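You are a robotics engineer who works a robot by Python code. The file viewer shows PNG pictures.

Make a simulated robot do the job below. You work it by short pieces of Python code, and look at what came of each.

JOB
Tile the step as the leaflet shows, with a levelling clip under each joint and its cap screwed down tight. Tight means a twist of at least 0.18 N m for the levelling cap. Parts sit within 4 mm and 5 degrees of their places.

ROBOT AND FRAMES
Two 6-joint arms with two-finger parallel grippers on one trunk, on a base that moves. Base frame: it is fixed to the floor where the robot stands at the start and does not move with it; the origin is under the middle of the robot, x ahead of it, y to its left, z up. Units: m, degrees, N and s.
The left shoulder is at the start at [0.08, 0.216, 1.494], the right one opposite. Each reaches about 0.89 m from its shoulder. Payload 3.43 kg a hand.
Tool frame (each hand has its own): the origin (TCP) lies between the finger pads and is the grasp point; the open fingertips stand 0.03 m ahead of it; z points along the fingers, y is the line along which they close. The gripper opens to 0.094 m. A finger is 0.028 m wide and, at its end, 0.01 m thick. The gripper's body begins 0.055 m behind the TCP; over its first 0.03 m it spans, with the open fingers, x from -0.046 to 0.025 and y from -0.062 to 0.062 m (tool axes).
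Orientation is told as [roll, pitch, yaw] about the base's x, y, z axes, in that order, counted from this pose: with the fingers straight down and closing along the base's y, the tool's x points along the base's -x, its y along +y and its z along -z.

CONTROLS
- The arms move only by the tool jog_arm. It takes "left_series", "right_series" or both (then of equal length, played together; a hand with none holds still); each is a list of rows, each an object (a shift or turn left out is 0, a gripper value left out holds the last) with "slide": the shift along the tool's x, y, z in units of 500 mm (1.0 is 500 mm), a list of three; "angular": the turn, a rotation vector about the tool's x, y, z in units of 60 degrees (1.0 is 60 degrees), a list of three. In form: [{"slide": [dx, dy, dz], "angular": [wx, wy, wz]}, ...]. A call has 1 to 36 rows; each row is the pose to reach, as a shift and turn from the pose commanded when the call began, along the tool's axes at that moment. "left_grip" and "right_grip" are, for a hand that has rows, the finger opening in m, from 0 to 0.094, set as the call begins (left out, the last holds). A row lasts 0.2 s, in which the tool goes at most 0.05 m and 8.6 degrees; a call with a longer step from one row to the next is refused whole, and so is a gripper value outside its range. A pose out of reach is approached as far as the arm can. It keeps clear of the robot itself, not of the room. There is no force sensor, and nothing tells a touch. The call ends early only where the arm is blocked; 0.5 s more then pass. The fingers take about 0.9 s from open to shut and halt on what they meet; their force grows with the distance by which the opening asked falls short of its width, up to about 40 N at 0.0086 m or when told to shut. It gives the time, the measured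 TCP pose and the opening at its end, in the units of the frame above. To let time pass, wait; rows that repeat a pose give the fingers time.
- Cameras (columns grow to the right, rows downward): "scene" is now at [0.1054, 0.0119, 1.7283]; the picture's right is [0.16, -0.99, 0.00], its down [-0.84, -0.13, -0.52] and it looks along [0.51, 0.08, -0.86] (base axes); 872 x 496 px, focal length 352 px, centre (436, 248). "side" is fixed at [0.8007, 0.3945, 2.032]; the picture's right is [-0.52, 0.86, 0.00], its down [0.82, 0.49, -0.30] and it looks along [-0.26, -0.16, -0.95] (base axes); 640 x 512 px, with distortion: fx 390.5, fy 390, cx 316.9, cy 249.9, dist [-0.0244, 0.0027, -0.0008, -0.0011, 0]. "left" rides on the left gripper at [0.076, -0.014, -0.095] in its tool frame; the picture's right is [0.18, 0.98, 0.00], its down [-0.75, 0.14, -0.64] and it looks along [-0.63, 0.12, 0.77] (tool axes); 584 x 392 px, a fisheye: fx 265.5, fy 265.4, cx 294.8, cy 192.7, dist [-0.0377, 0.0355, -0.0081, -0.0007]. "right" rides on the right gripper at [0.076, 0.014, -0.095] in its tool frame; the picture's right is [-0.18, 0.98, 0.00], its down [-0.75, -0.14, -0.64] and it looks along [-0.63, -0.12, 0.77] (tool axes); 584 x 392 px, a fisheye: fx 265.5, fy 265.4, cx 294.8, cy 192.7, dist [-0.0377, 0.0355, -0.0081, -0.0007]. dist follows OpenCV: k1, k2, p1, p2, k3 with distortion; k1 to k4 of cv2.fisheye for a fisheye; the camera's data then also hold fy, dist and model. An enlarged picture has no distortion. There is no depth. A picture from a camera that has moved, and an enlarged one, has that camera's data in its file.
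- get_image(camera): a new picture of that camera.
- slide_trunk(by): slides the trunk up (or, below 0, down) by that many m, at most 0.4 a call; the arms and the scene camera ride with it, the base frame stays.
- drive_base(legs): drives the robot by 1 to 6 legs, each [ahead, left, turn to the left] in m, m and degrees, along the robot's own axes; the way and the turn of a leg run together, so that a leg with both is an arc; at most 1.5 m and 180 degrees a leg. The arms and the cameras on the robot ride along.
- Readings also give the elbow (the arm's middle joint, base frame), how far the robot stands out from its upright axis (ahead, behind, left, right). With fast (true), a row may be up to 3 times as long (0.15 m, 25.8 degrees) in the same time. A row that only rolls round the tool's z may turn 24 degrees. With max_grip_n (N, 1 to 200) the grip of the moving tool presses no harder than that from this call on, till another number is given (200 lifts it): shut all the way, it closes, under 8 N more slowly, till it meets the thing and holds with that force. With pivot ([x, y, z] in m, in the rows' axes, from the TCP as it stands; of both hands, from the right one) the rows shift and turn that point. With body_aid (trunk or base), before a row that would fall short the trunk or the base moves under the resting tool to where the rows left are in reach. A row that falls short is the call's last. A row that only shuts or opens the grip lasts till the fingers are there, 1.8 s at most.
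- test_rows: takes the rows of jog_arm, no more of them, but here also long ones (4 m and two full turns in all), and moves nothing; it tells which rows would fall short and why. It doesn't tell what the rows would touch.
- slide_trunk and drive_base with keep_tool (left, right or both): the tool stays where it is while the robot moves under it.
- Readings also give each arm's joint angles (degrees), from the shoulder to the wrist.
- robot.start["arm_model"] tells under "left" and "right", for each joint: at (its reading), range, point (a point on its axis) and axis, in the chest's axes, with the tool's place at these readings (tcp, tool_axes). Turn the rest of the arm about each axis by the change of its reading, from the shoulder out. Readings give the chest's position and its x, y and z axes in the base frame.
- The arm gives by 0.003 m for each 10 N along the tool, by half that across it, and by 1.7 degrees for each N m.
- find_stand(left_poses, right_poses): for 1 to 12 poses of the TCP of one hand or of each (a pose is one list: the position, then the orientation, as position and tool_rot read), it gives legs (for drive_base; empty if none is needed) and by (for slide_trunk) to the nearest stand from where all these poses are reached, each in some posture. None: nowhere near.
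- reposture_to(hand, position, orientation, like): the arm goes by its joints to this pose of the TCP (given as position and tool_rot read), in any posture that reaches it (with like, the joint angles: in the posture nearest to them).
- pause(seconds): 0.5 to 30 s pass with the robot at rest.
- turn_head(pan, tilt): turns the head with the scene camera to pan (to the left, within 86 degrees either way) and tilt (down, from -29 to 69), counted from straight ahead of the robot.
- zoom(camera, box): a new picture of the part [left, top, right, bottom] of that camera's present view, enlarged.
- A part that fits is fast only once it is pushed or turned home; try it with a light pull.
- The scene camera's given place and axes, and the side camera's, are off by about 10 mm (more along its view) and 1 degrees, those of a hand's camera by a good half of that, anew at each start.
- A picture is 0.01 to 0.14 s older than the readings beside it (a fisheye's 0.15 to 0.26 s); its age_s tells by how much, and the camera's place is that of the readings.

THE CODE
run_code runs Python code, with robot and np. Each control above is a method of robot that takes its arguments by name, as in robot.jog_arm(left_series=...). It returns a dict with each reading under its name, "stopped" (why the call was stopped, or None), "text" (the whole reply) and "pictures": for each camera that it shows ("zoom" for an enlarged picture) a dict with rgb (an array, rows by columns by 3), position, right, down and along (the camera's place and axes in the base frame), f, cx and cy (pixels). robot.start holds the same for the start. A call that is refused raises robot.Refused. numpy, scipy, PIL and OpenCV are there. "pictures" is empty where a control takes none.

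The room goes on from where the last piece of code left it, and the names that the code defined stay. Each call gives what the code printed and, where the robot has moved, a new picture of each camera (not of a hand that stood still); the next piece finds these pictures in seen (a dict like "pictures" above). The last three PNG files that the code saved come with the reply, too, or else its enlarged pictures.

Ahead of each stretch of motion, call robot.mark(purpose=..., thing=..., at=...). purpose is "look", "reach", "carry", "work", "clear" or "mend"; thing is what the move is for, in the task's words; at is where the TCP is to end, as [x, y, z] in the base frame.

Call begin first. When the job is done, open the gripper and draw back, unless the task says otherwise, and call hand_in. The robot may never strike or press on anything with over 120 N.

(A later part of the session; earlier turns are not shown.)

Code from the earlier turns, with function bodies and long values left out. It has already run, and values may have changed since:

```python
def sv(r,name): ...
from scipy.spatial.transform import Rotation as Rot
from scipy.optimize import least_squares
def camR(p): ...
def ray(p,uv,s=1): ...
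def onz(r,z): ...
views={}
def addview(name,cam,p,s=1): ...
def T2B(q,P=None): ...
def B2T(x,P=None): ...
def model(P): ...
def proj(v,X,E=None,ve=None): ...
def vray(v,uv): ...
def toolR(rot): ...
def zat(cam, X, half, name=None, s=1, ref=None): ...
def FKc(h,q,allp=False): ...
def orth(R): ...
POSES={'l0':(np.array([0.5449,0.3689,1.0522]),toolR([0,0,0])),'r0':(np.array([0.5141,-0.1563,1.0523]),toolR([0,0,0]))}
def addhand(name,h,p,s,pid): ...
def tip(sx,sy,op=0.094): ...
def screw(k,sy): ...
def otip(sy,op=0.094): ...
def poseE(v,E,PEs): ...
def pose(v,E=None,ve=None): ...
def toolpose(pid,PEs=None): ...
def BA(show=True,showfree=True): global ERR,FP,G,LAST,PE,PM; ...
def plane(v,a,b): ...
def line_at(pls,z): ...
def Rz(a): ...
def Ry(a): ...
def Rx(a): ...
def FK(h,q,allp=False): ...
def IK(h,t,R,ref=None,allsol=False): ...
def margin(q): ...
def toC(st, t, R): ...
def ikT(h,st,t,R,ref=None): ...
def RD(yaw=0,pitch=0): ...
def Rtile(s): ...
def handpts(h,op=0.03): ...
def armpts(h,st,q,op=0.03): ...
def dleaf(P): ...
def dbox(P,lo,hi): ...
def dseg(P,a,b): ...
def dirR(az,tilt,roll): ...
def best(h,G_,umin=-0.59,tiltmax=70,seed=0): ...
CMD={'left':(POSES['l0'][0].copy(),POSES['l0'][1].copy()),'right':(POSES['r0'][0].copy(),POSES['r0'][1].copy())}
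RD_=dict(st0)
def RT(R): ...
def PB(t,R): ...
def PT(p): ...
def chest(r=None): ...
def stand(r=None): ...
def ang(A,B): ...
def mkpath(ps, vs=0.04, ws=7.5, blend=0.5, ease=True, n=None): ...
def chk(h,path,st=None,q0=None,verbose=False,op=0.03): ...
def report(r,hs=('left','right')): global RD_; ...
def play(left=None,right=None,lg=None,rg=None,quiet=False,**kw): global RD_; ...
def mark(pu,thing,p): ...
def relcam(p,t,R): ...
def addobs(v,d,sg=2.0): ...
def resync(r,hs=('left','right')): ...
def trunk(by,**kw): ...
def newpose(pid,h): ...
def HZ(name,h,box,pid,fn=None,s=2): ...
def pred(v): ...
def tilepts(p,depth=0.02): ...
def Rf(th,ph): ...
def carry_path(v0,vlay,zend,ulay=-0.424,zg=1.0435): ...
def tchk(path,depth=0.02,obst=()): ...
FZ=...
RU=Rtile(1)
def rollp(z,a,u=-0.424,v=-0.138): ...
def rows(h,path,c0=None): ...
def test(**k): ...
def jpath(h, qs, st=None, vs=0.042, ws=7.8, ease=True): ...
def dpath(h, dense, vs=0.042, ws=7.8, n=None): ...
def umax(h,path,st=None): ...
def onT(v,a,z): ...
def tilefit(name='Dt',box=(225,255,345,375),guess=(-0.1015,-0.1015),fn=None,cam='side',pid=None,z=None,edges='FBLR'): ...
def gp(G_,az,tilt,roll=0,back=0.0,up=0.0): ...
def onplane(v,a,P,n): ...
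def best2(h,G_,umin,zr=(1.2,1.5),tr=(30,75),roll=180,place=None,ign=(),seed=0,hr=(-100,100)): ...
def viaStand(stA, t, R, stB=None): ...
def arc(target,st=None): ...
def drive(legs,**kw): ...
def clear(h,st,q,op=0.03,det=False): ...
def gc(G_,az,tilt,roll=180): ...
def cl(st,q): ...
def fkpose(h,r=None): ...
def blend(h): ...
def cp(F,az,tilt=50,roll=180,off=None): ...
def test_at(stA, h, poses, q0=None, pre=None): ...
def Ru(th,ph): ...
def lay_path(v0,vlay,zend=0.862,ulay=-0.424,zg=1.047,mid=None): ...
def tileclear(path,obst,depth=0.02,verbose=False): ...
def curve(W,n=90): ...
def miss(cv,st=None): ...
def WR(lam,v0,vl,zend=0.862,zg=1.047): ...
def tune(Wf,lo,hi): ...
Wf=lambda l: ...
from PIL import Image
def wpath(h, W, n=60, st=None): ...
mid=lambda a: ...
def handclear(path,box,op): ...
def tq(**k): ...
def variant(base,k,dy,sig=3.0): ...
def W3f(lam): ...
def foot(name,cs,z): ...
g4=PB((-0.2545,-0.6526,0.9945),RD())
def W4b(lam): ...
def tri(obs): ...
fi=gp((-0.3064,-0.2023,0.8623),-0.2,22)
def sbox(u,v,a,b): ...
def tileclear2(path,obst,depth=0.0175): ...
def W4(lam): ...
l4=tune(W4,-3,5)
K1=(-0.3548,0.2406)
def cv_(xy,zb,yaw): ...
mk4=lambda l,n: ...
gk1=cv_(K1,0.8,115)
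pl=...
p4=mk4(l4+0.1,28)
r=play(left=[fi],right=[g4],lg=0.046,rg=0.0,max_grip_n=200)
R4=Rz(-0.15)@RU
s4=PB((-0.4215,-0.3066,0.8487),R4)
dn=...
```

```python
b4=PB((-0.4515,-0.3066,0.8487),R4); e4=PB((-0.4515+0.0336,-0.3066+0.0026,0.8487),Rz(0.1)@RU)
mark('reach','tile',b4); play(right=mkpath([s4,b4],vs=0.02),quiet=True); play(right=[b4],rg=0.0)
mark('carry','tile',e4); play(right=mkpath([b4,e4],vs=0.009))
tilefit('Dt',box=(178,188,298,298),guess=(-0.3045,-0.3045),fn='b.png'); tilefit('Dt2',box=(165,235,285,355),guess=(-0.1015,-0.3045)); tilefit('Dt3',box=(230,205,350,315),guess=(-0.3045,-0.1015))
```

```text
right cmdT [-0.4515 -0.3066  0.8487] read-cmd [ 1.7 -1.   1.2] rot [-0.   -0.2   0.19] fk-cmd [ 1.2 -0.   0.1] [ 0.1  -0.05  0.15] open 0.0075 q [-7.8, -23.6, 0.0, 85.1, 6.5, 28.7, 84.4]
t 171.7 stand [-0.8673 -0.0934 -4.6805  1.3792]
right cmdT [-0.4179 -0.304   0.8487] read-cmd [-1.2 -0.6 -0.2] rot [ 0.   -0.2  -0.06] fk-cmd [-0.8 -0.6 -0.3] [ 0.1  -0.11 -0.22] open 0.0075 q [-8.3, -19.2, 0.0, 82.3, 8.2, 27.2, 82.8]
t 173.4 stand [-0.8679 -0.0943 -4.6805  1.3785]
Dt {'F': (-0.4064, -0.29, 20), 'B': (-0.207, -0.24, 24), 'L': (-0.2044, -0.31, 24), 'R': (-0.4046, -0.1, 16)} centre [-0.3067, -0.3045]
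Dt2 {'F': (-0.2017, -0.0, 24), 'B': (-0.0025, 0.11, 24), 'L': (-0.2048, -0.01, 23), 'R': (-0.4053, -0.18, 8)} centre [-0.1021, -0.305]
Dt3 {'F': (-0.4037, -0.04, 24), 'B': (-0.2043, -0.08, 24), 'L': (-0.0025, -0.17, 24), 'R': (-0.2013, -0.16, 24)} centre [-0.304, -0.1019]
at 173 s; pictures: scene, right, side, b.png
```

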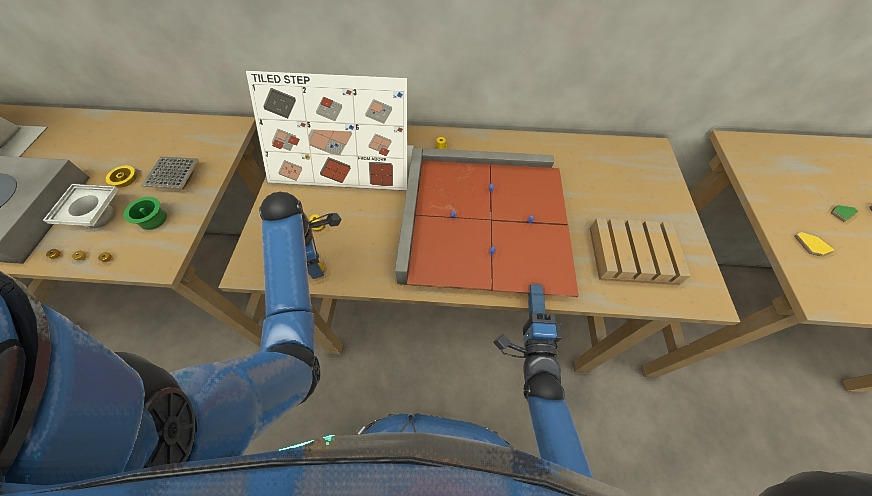

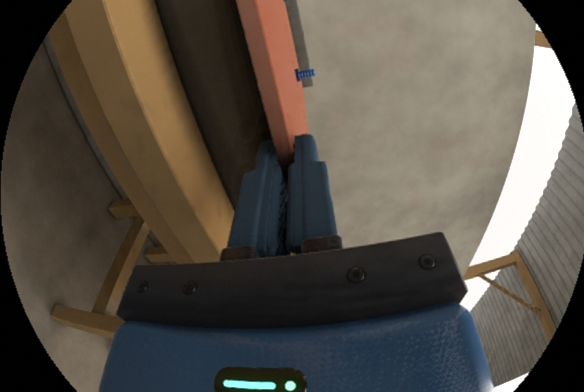

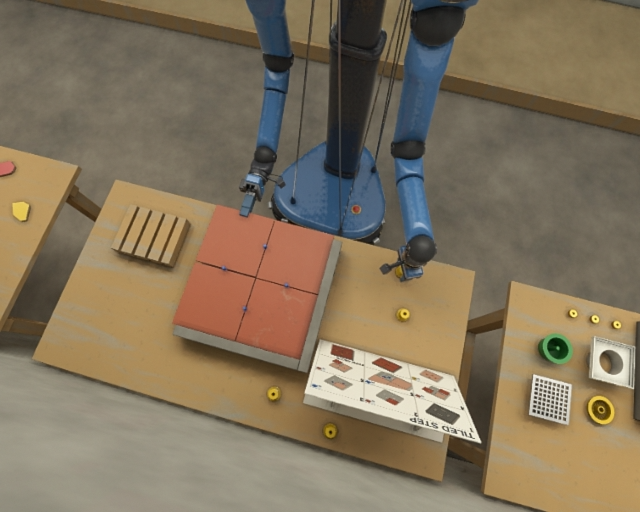

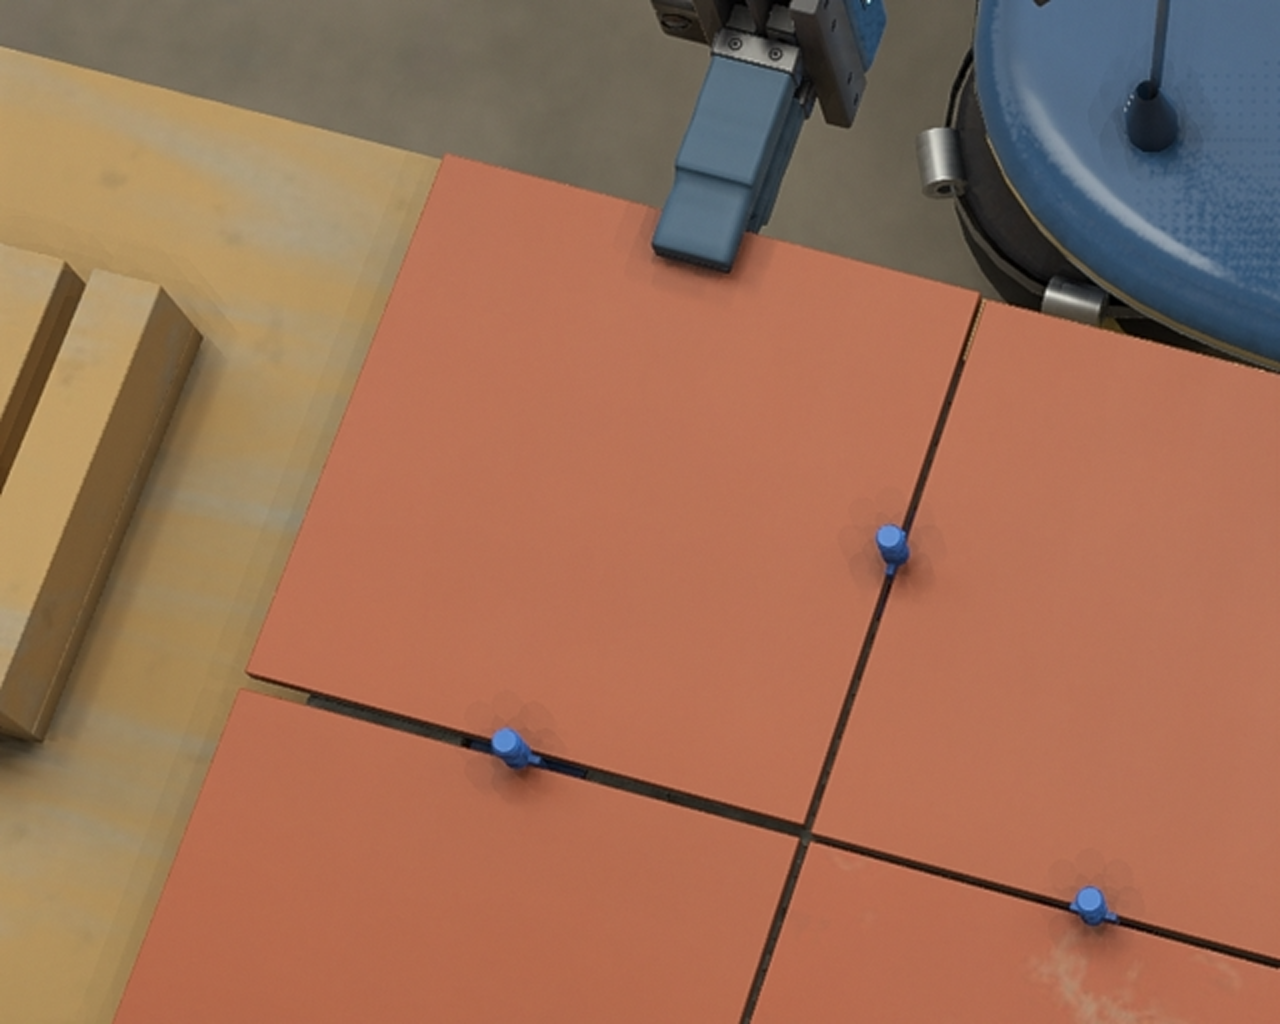

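```python
e4=PB((-0.4159,-0.3043,0.8487),Rz(0.25)@RU)
mark('carry','tile',e4); play(right=[e4])
def alltiles(fn=None):
    tilefit('Dt4',box=(178,188,298,298),guess=(-0.3045,-0.3045),fn=fn); tilefit('Dt2',box=(165,235,285,355),guess=(-0.1015,-0.3045)); tilefit('Dt3',box=(230,205,350,315),guess=(-0.3045,-0.1015)); tilefit('Dt1')
alltiles('b.png')
FZ('Ds','side',[212,236,302,322],'c.png')
```

```text
right cmdT [-0.4159 -0.3043  0.8487] read-cmd [-1.4 -0.9 -0.1] rot [ 0.   -0.2  -0.01] fk-cmd [-0.7 -0.6  0. ] [ 0.02 -0.21 -0.  ] open 0.0075 q [-7.8, -18.9, 0.0, 82.1, 6.3, 27.1, 84.4]
t 173.9 stand [-0.868  -0.0944 -4.6861  1.3785]
Dt4 {'F': (-0.4046, 0.01, 20), 'B': (-0.2051, 0.06, 24), 'L': (-0.2043, -0.01, 24), 'R': (-0.4047, 0.15, 17)} centre [-0.3049, -0.3045]
Dt2 {'F': (-0.2016, -0.02, 24), 'B': (-0.0025, 0.1, 24), 'L': (-0.2048, -0.0, 23), 'R': (-0.4053, -0.19, 9)} centre [-0.1021, -0.305]
Dt3 {'F': (-0.4038, -0.04, 24), 'B': (-0.2044, -0.05, 24), 'L': (-0.0024, -0.25, 24), 'R': (-0.2013, -0.15, 24)} centre [-0.3041, -0.1019]
Dt1 {'F': (-0.2011, -0.25, 24), 'B': (-0.0022, -0.22, 24), 'L': (-0.003, -0.21, 24), 'R': (-0.2015, -0.29, 24)} centre [-0.1017, -0.1023]
at 174 s; pictures: scene, side, b.png, c.png
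```

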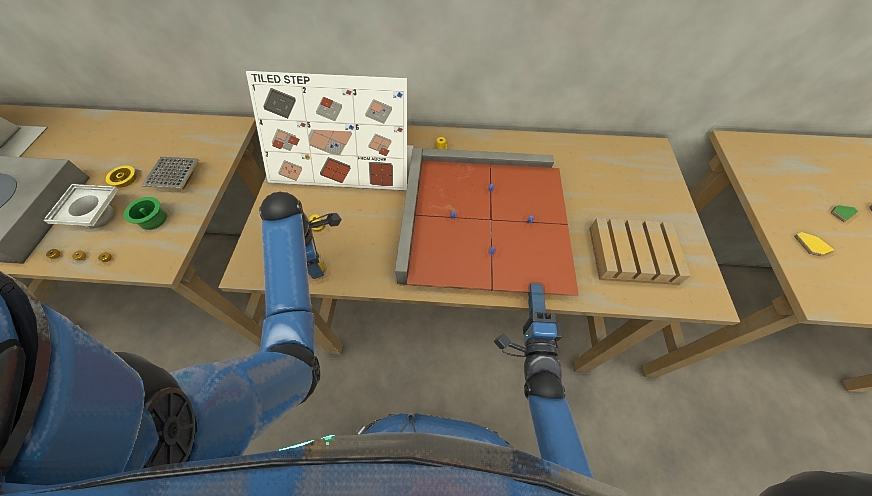

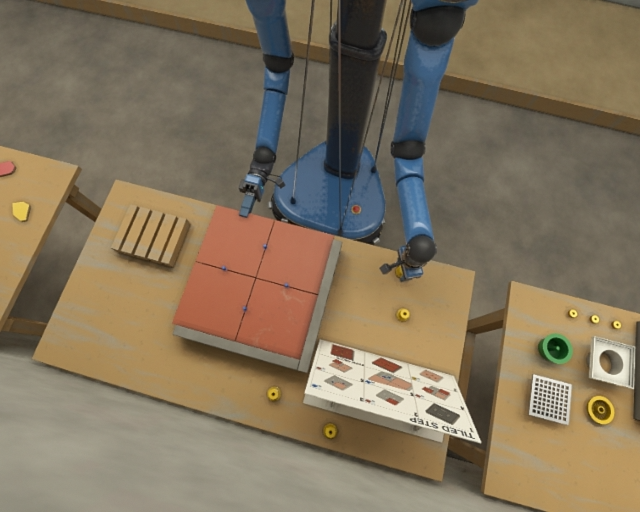

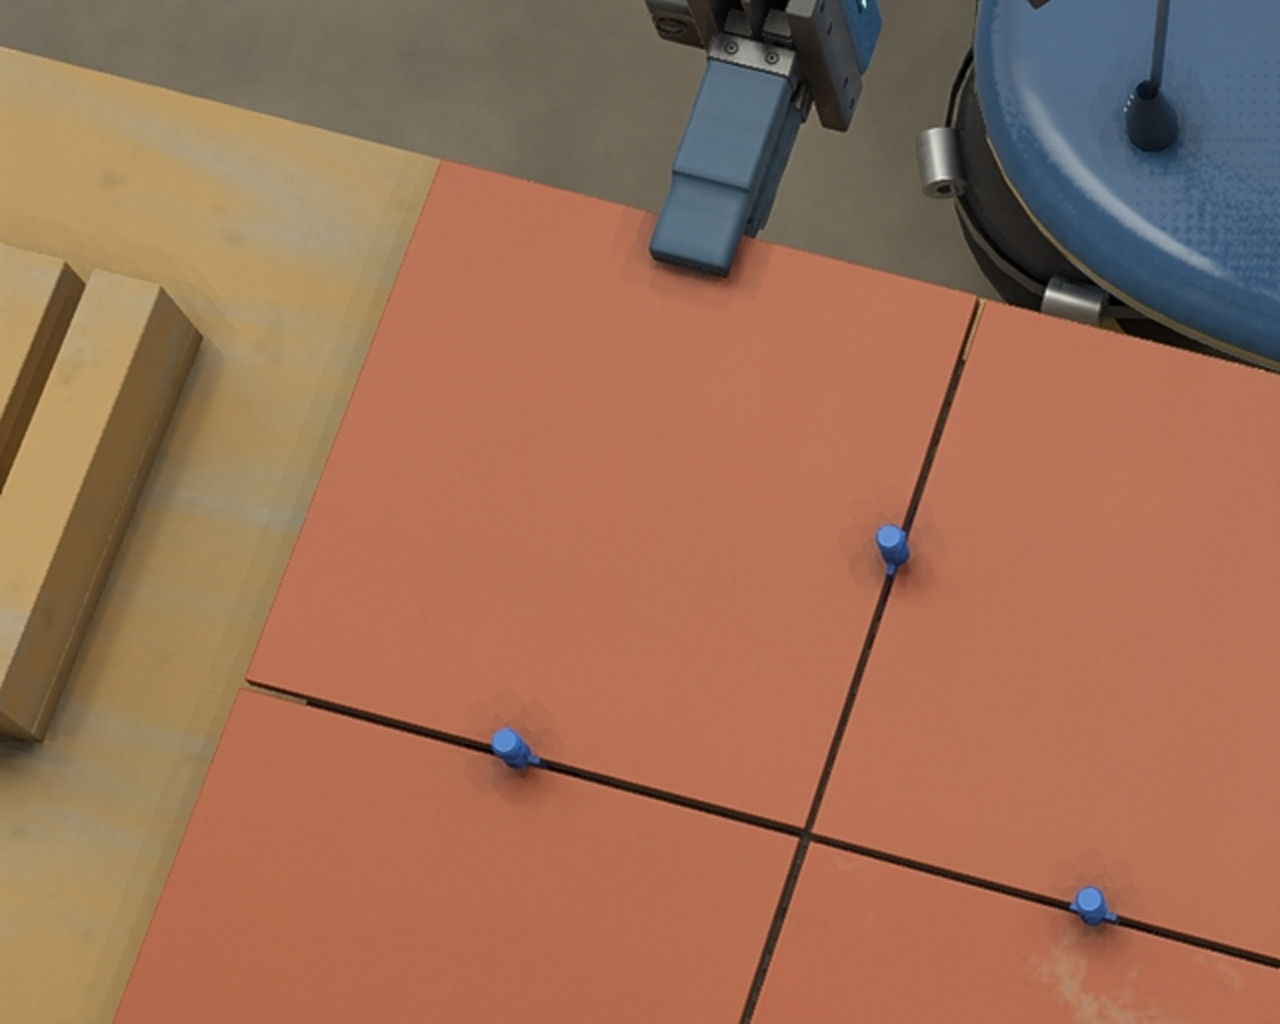

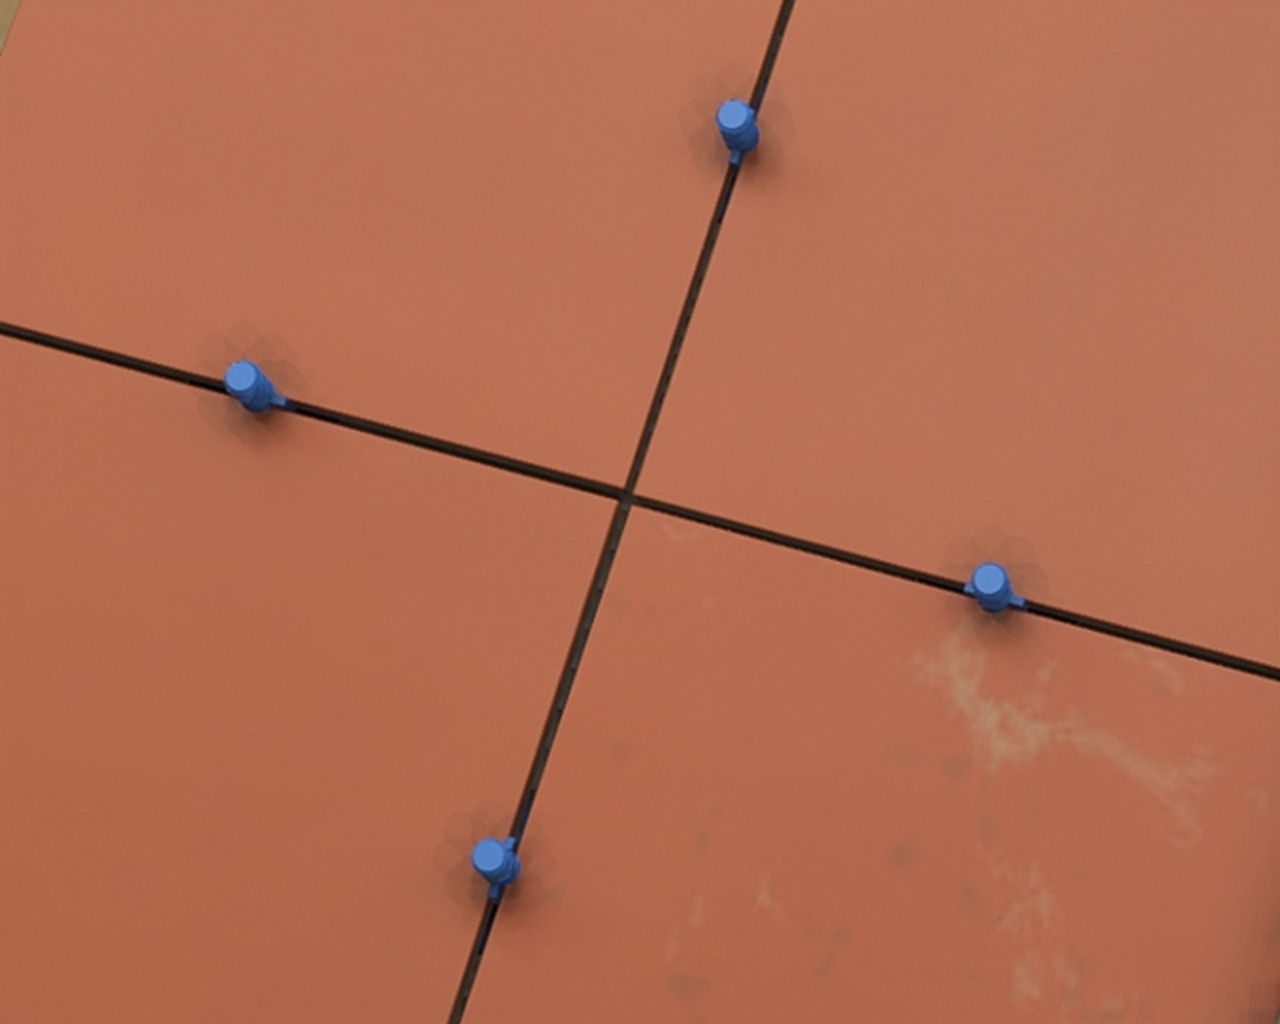

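```python
ST={k:onT('Ds',a,0.875)[:2] for k,a in dict(F=(733,116),R=(241,377),L=(989,579),B=(489,855)).items()}; print({k:v.round(4) for k,v in ST.items()})
HZ('L23','left',[245,95,355,205],'l23','a.png')
```

```text
{'F': array([-0.3046, -0.2024]), 'R': array([-0.2031, -0.3042]), 'L': array([-0.2028, -0.1017]), 'B': array([-0.1019, -0.203 ])}
at 174 s; pictures: a.png
```

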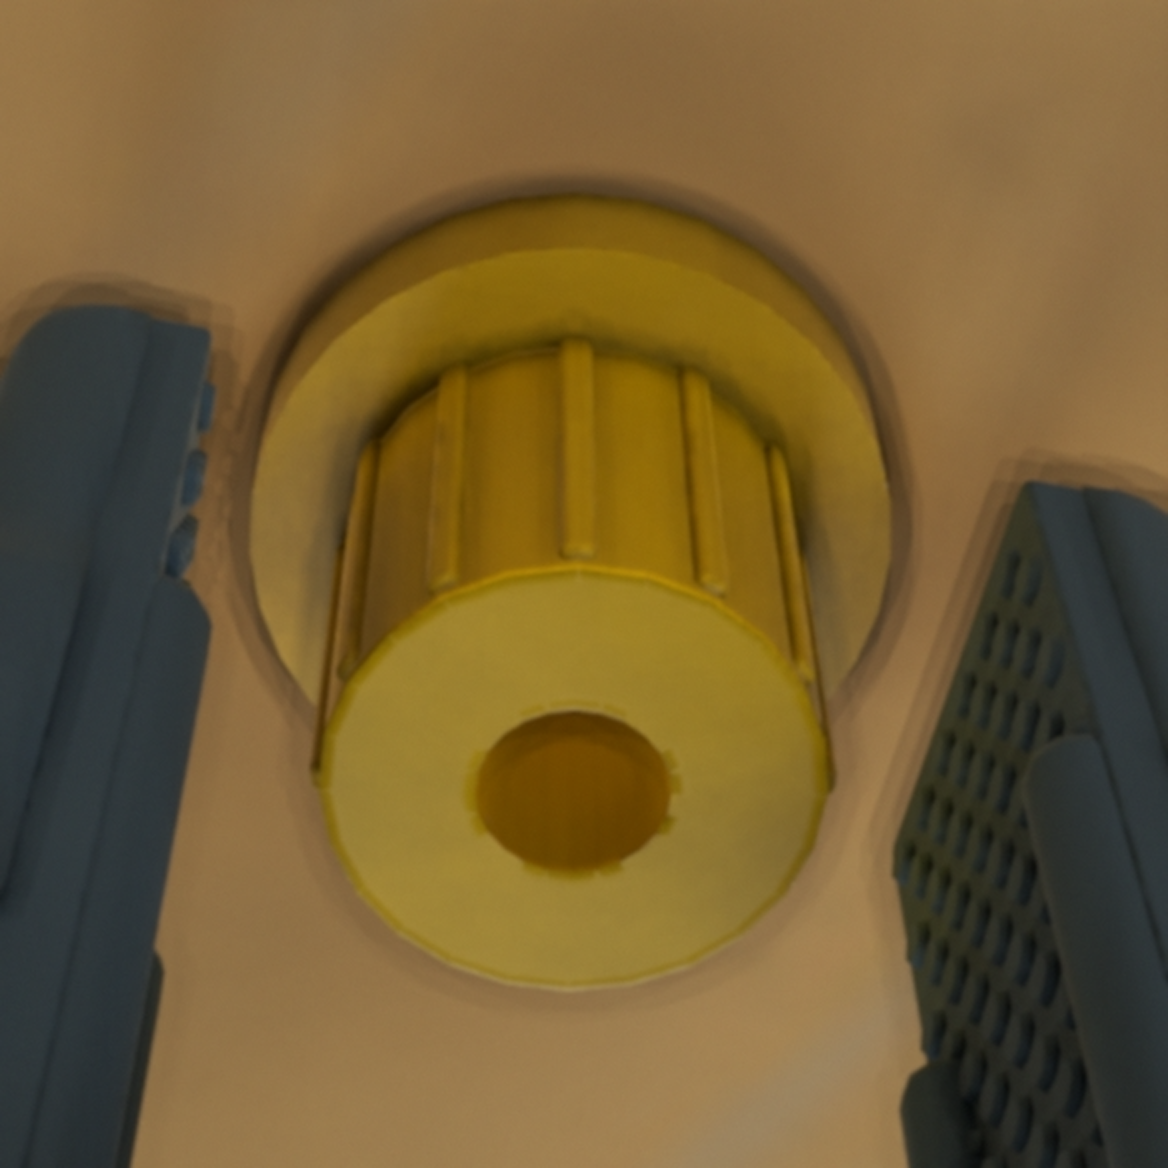

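```python
from scipy.ndimage import map_coordinates, gaussian_filter
CAP=dict(rk=0.0139,rh=0.0054,rf=0.020,H=0.034,hf=0.007)
def capcirc(c,Rc,r,h,a): return c+(Rc@np.stack([r*np.cos(a),r*np.sin(a),np.full_like(a,h)])).T
def capfit(name,c0,fit=('x','y','z'),fn=None,rng=(16,8,5),arcs=None,free=(),R0=np.eye(3),quiet=False):
    # c0: centre of the cap's underside, table frame
    v=views[name]; im=gaussian_filter(v['p']['rgb'].astype(np.float32),(0.8,0.8,0)); s=v['s']; o,_=pose(v); oT=B2T(o)
    P=dict(x=c0[0],y=c0[1],z=c0[2],a=0.,b=0.,**CAP); keys=list(fit)+list(free)
    a0=np.arctan2(oT[1]-c0[1],oT[0]-c0[0])
    arcs=arcs or [('rk','H',-180,180),('rh','H',-180,180),('rf','hf',-60,60),('rf',None,-55,55)]
    def pts(P,r,h,a):
        Rc=Rot.from_rotvec([P['a'],P['b'],0]).as_matrix()@R0
        X=capcirc(np.array([P['x'],P['y'],P['z']]),Rc,P[r],P[h] if h else 0.,a); return proj(v,np.array([T2B(x) for x in X]))
    for w in rng:
        ob=[]
        for r,h,lo,hi in arcs:
            a=a0+np.radians(np.arange(lo,hi+1,6.)); p=pts(P,r,h,a); t=pts(P,r,h,a+1e-3)-p; n=np.stack([t[:,1],-t[:,0]],1); n/=np.linalg.norm(n,axis=1)[:,None]
            d=np.arange(-w,w+0.1,0.5); Q=(p[:,None]+n[:,None]*d[None,:,None]+0.5)/s-0.5
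            c=np.stack([map_coordinates(im[...,k],[Q[...,1],Q[...,0]],order=1,mode='nearest') for k in range(3)],-1); g=np.linalg.norm(c[:,4:]-c[:,:-4],axis=-1); i=g.argmax(1)
            ob.append((r,h,a,n,p+n*d[i+2][:,None],g.max(1)>2.5))
        def res(x):
            Q=dict(P); Q.update(zip(keys,x)); return np.concatenate([((pts(Q,r,h,a)-e)*n).sum(1)[ok] for r,h,a,n,e,ok in ob])
        f=least_squares(res,[P[k] for k in keys],loss='cauchy',f_scale=1.0,x_scale=0.001); P.update(zip(keys,f.x))
    if fn:
        I=Image.fromarray(v['p']['rgb']); I=I.resize((int(I.width*s),int(I.height*s)),Image.BICUBIC); from PIL import ImageDraw; D=ImageDraw.Draw(I)
        for r,h,a,n,e,ok in ob:
            for q in pts(P,r,h,a): D.ellipse([q[0]-1.5,q[1]-1.5,q[0]+1.5,q[1]+1.5],fill=(255,0,0))
        I.save(fn)
    c=np.array([P['x'],P['y'],P['z']])
    if not quiet:
        print(name,{k:round(float(P[k] if k not in 'ab' else np.degrees(P[k])),4) for k in keys},'median res',np.median(np.abs(f.fun)).round(2))
        if v.get('pid') in POSES and v['cam'] in('left','right'): t,R=POSES[v['pid']]; print('  in tool frame',(R.T@(T2B(c)-t)*1000).round(2))
    return c,P
c=onT('L23',(573,791),0.834); print(c)
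c,P=capfit('L23',(c[0],c[1],0.8),fit=('x','y'),free=('rk','rh','H','hf'),fn='a.png',rng=(25,12,6))
c,P=capfit('L23',c,fit=('x','y','z'),free=('rk','rh','H','hf'),rng=(12,6,4))
```

```text
[-0.3525  0.2402  0.834 ]
L23 {'x': -0.3527, 'y': 0.2404, 'rk': 0.0139, 'rh': 0.0053, 'H': 0.0337, 'hf': 0.0079} median res 0.79
  in tool frame [ 0.12 -0.3  44.1 ]
L23 {'x': -0.353, 'y': 0.2408, 'z': 0.7988, 'rk': 0.014, 'rh': 0.0054, 'H': 0.0343, 'hf': 0.008} median res 0.62
  in tool frame [-0.33 -0.2  45.28]
at 174 s; pictures: a.png
```

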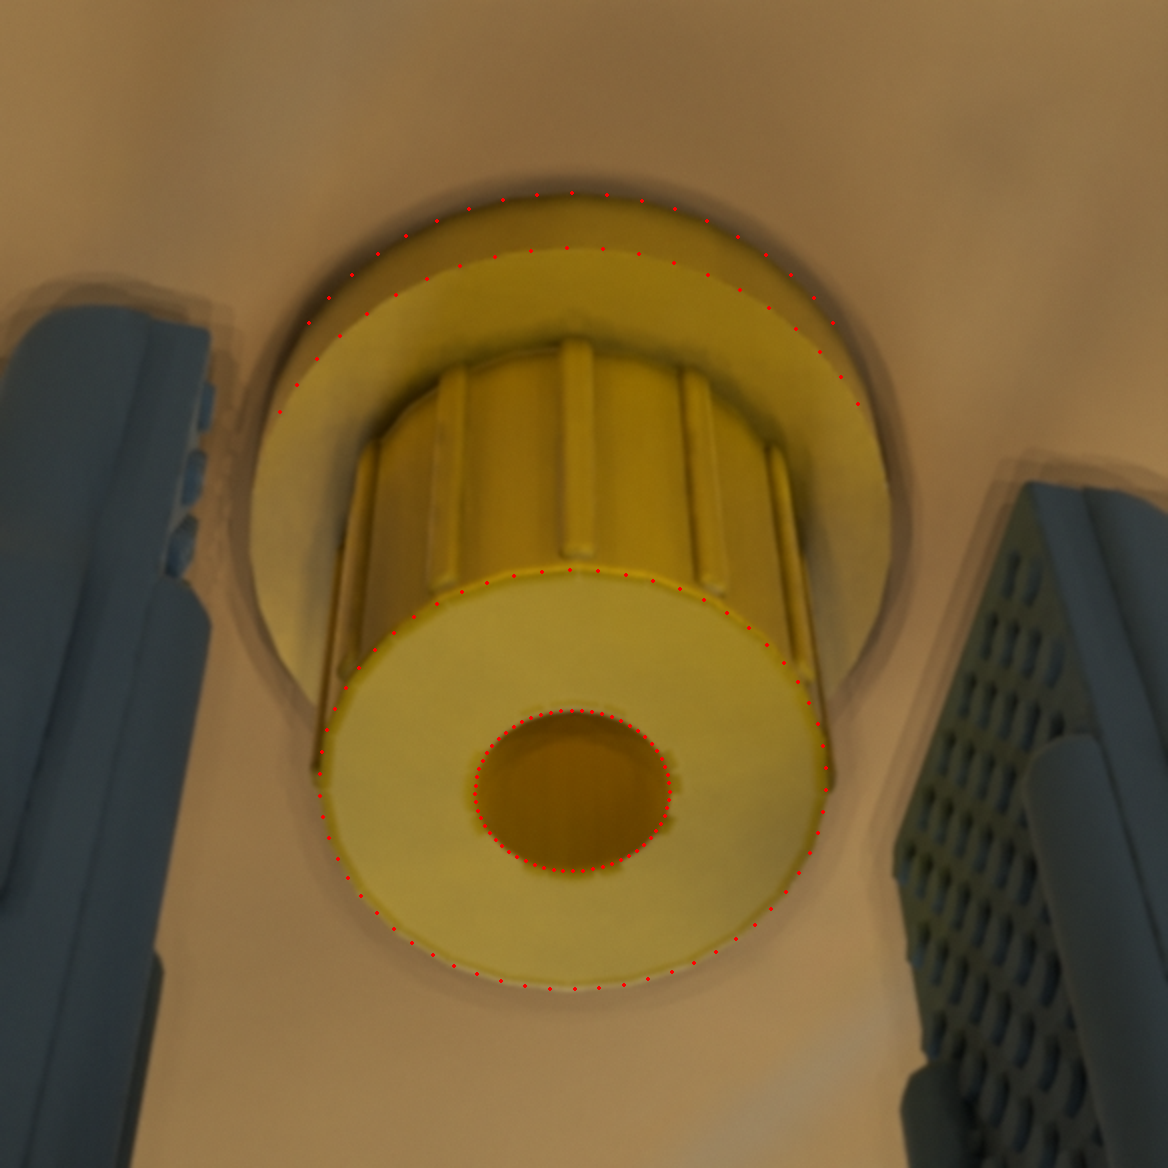

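```python
CAP.update(rk=0.014,rh=0.0054,H=0.034,hf=0.008)
hv=cv_(ST['F']+[-0.0005,0],0.8815,134)
pc=mkpath([gk1,cv_(K1,0.83,115),cv_((-0.343,0.17),0.885,118),cv_((-0.325,0.02),0.897,124),cv_((-0.308,-0.17),0.897,132),cv_(ST['F'],0.892,134),hv],vs=[0.018,0.038,0.042,0.042,0.02,0.008],ws=7,blend=0.5)
chk('left',pc); print([(PT(p)[0]-[0,0,0.043]).round(3).tolist() for p in pc])
if test(left=pc):
    r=play(left=[gk1],lg=0.0,max_grip_n=15)
    if 0.024<r['left_opening']<0.032:
        mark('carry','levelling cap',cv_(ST['F'],0.856,134)); play(left=pc)
        HZ('L24','left',[245,80,355,205],'l24','a.png'); FZ('Dk','side',[240,220,290,270],'b.png'); FZ('Sk','scene',[462,215,522,275],'c.png')
```

```text
left rows 17 margin 0.3 max dq 7 {'leaf': 0.245, 'wall': 0.441, 'kerb': 0.035, 'strut': 0.285, 'k4': 0.45, 'rack': 0.377, 'elbow-bed': 0.169, 'k3': 0.393} end q [ -29.   36.    0.   64.    0. -100.  168.]
[[-0.355, 0.241, 0.806], [-0.355, 0.24, 0.822], [-0.352, 0.225, 0.842], [-0.347, 0.196, 0.865], [-0.342, 0.164, 0.884], [-0.338, 0.125, 0.889], [-0.333, 0.084, 0.892], [-0.328, 0.043, 0.895], [-0.323, 0.003, 0.897], [-0.32, -0.038, 0.897], [-0.316, -0.079, 0.897], [-0.312, -0.12, 0.897], [-0.309, -0.159, 0.897], [-0.306, -0.185, 0.895], [-0.305, -0.2, 0.891], [-0.305, -0.202, 0.884], [-0.305, -0.202, 0.882]]
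every row is in reach
left cmdT [-0.3548  0.2406  0.843 ] read-cmd [ 1.9 -0.   1.3] rot [-0.23 -0.22  0.24] fk-cmd [ 1.1 -0.5  1.5] [-0.16 -0.21  0.19] open 0.0269 q [21.6, 12.7, 0.0, 86.7, 0.2, -99.3, 98.3]
t 177.1 stand [-0.868  -0.0944 -4.6793  1.3786]
left cmdT [-0.3051 -0.2024  0.9245] read-cmd [ 1.1 -2.3 -1.9] rot [ 0.07 -0.21 -0.16] fk-cmd [ 1.4 -1.8 -1.2] [ 0.13 -0.37 -0.03] open 0.0269 q [-29.7, 36.4, 0.0, 63.6, -0.3, -99.8, 168.3]
t 181.0 stand [-0.8676 -0.0944 -4.6861  1.3785]
at 181 s; pictures: scene, left, side, a.png, b.png, c.png
```

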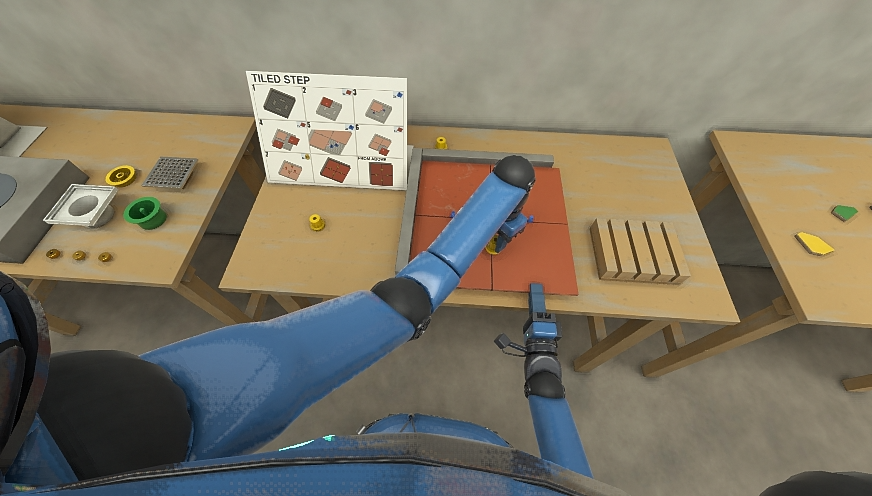

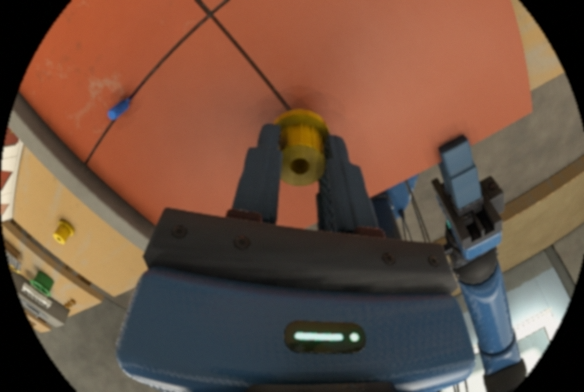

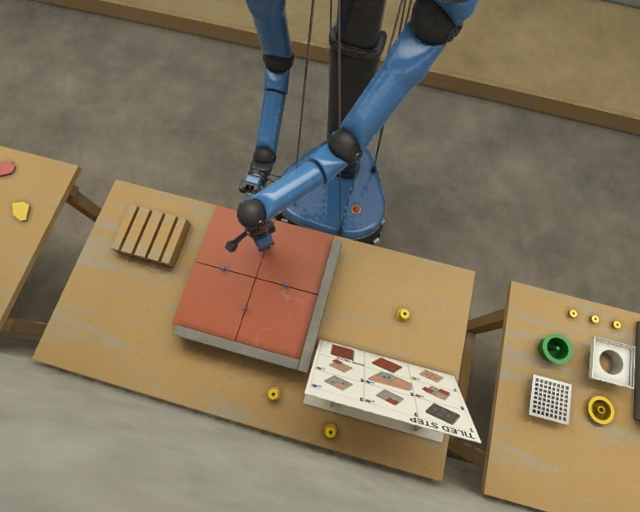

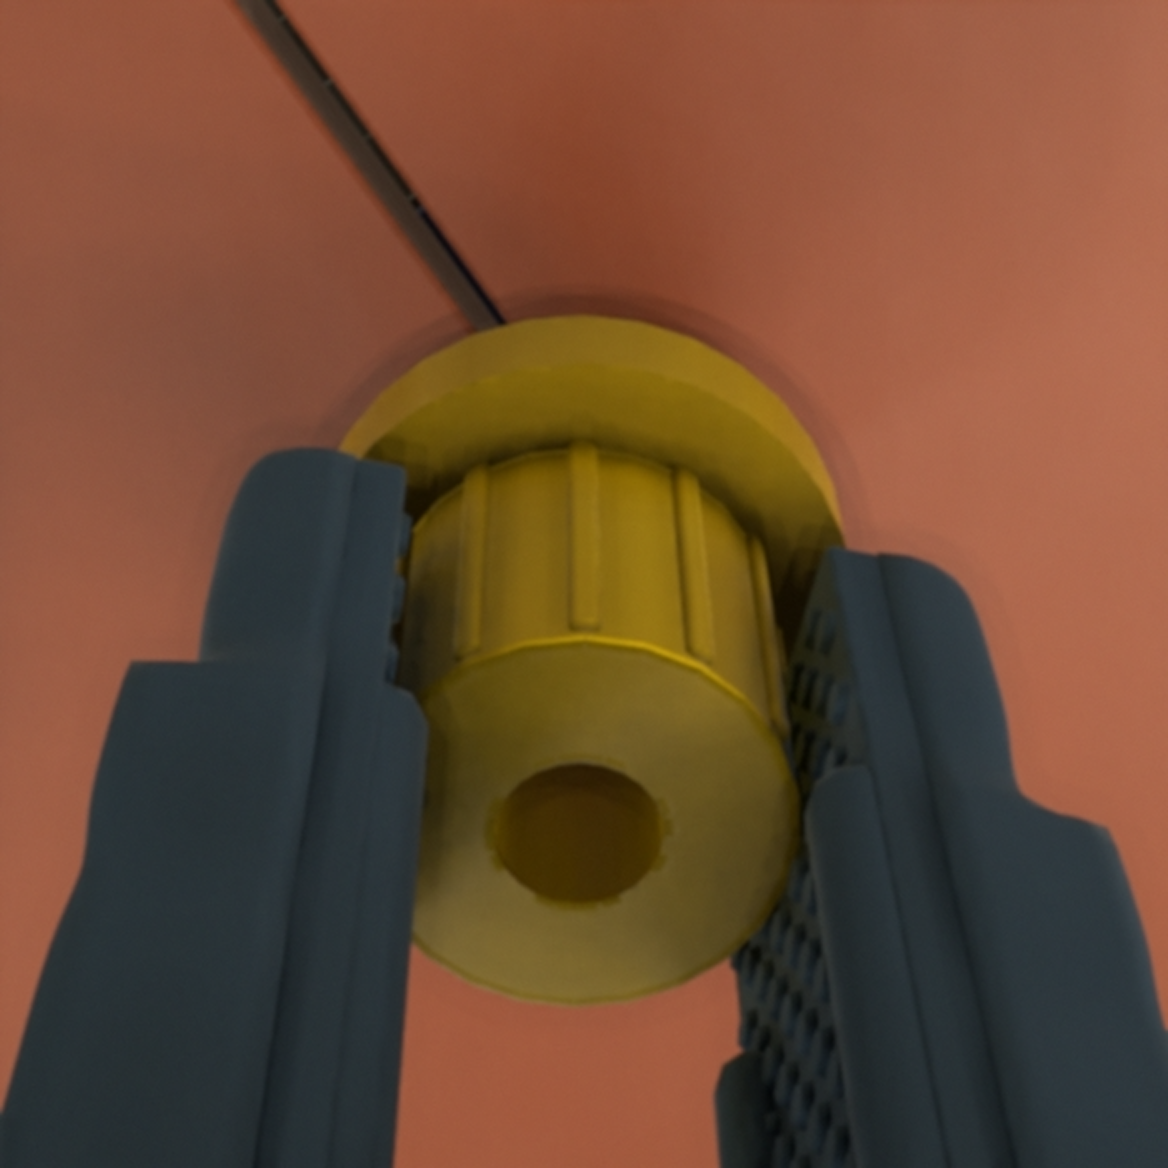

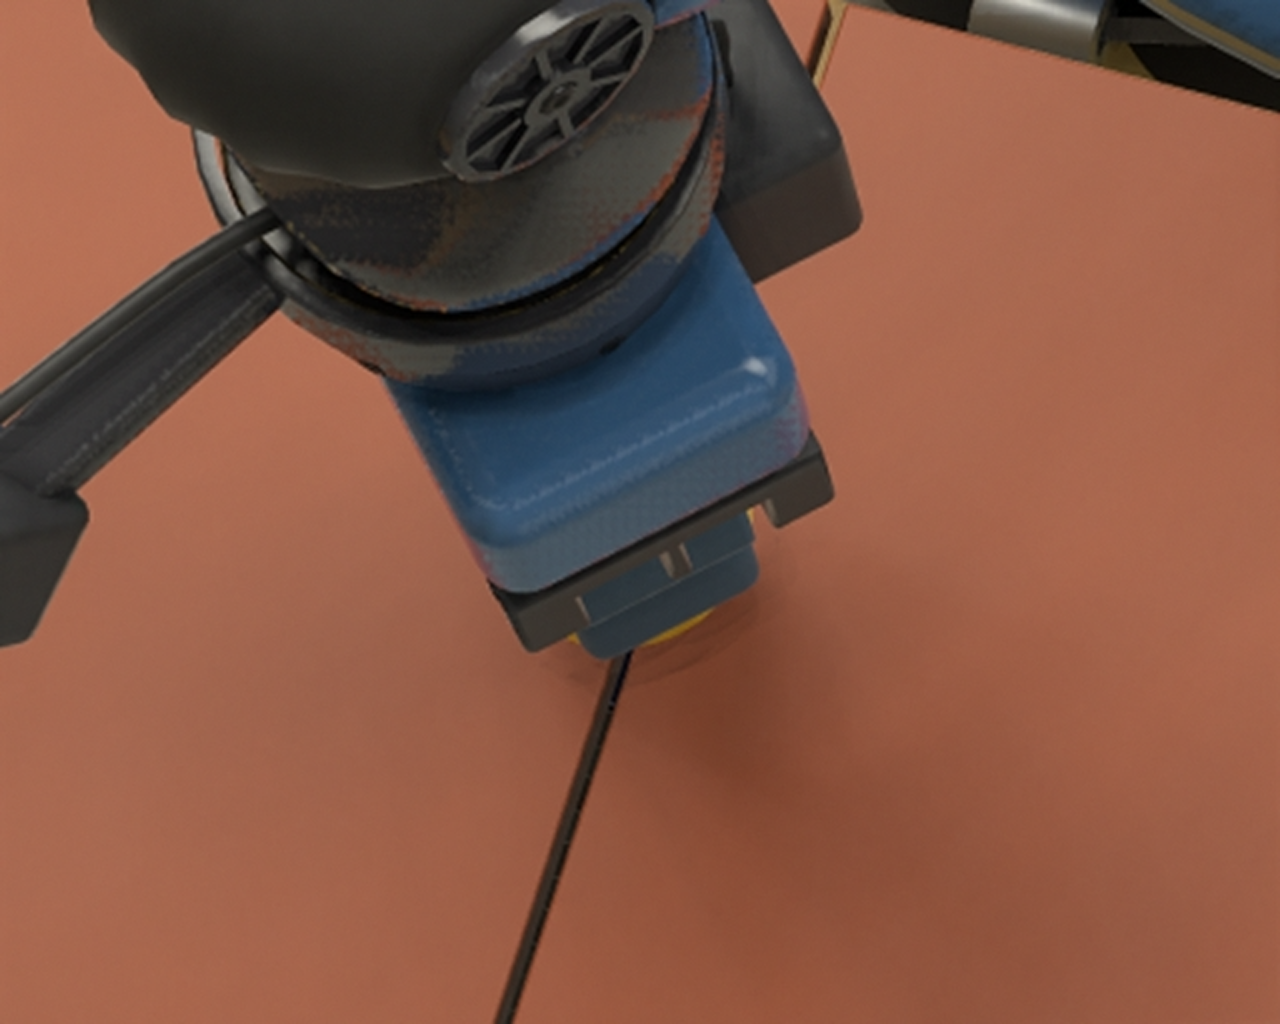

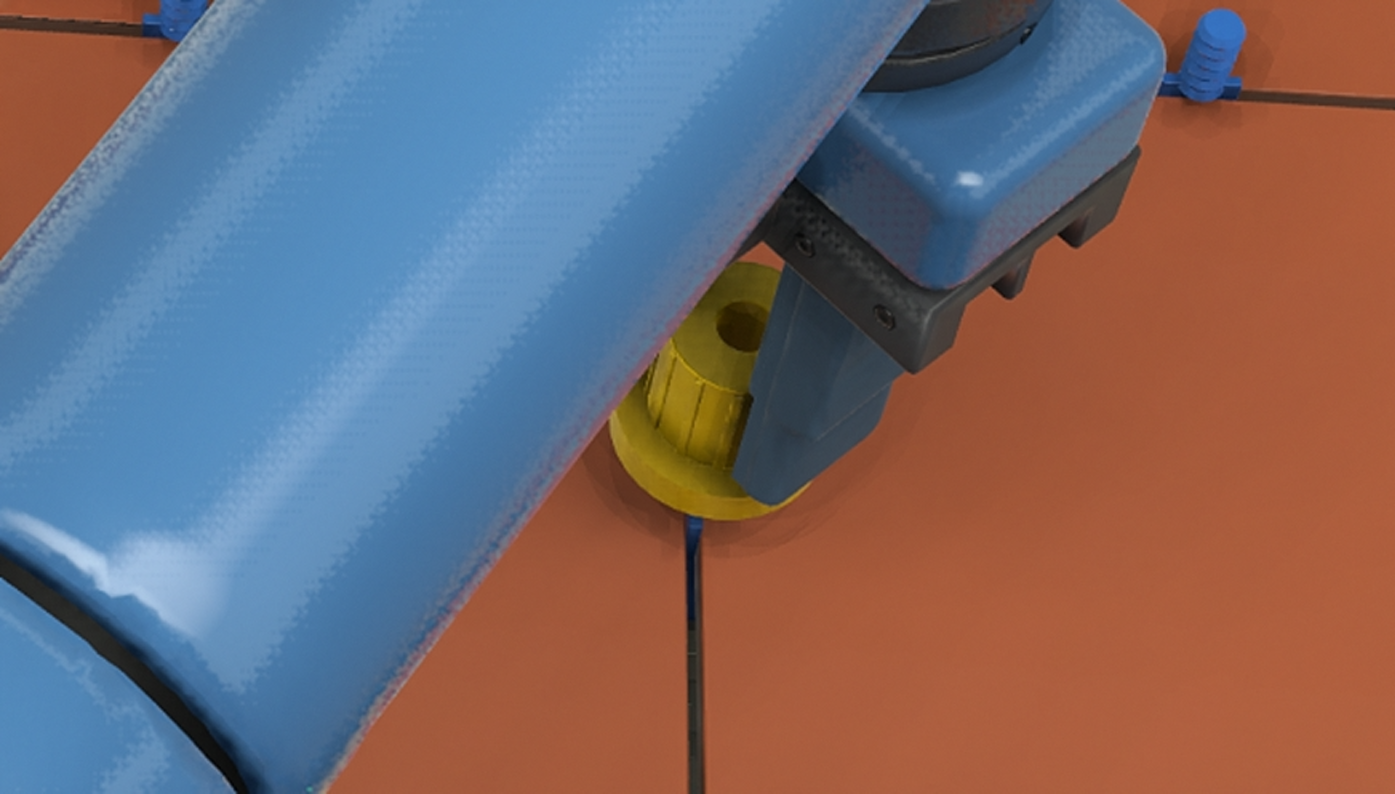

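```python
HZ('R7','right',[270,40,350,120],'r7','a.png')
HZ('L24w','left',[60,0,420,260],'l24','b.png')
c,P=capfit('L24',(-0.3040,-0.2047,0.879),arcs=[('rk','H',-50,50),('rk','H',150,210),('rh','H',-180,180),('rf','hf',-45,45),('rf',None,-45,45)],rng=(25,10,5))
```

```text
L24 {'x': -0.3037, 'y': -0.2048, 'z': 0.8772} median res 0.88
  in tool frame [ 0.24  0.04 45.39]
at 181 s; pictures: a.png, b.png
```

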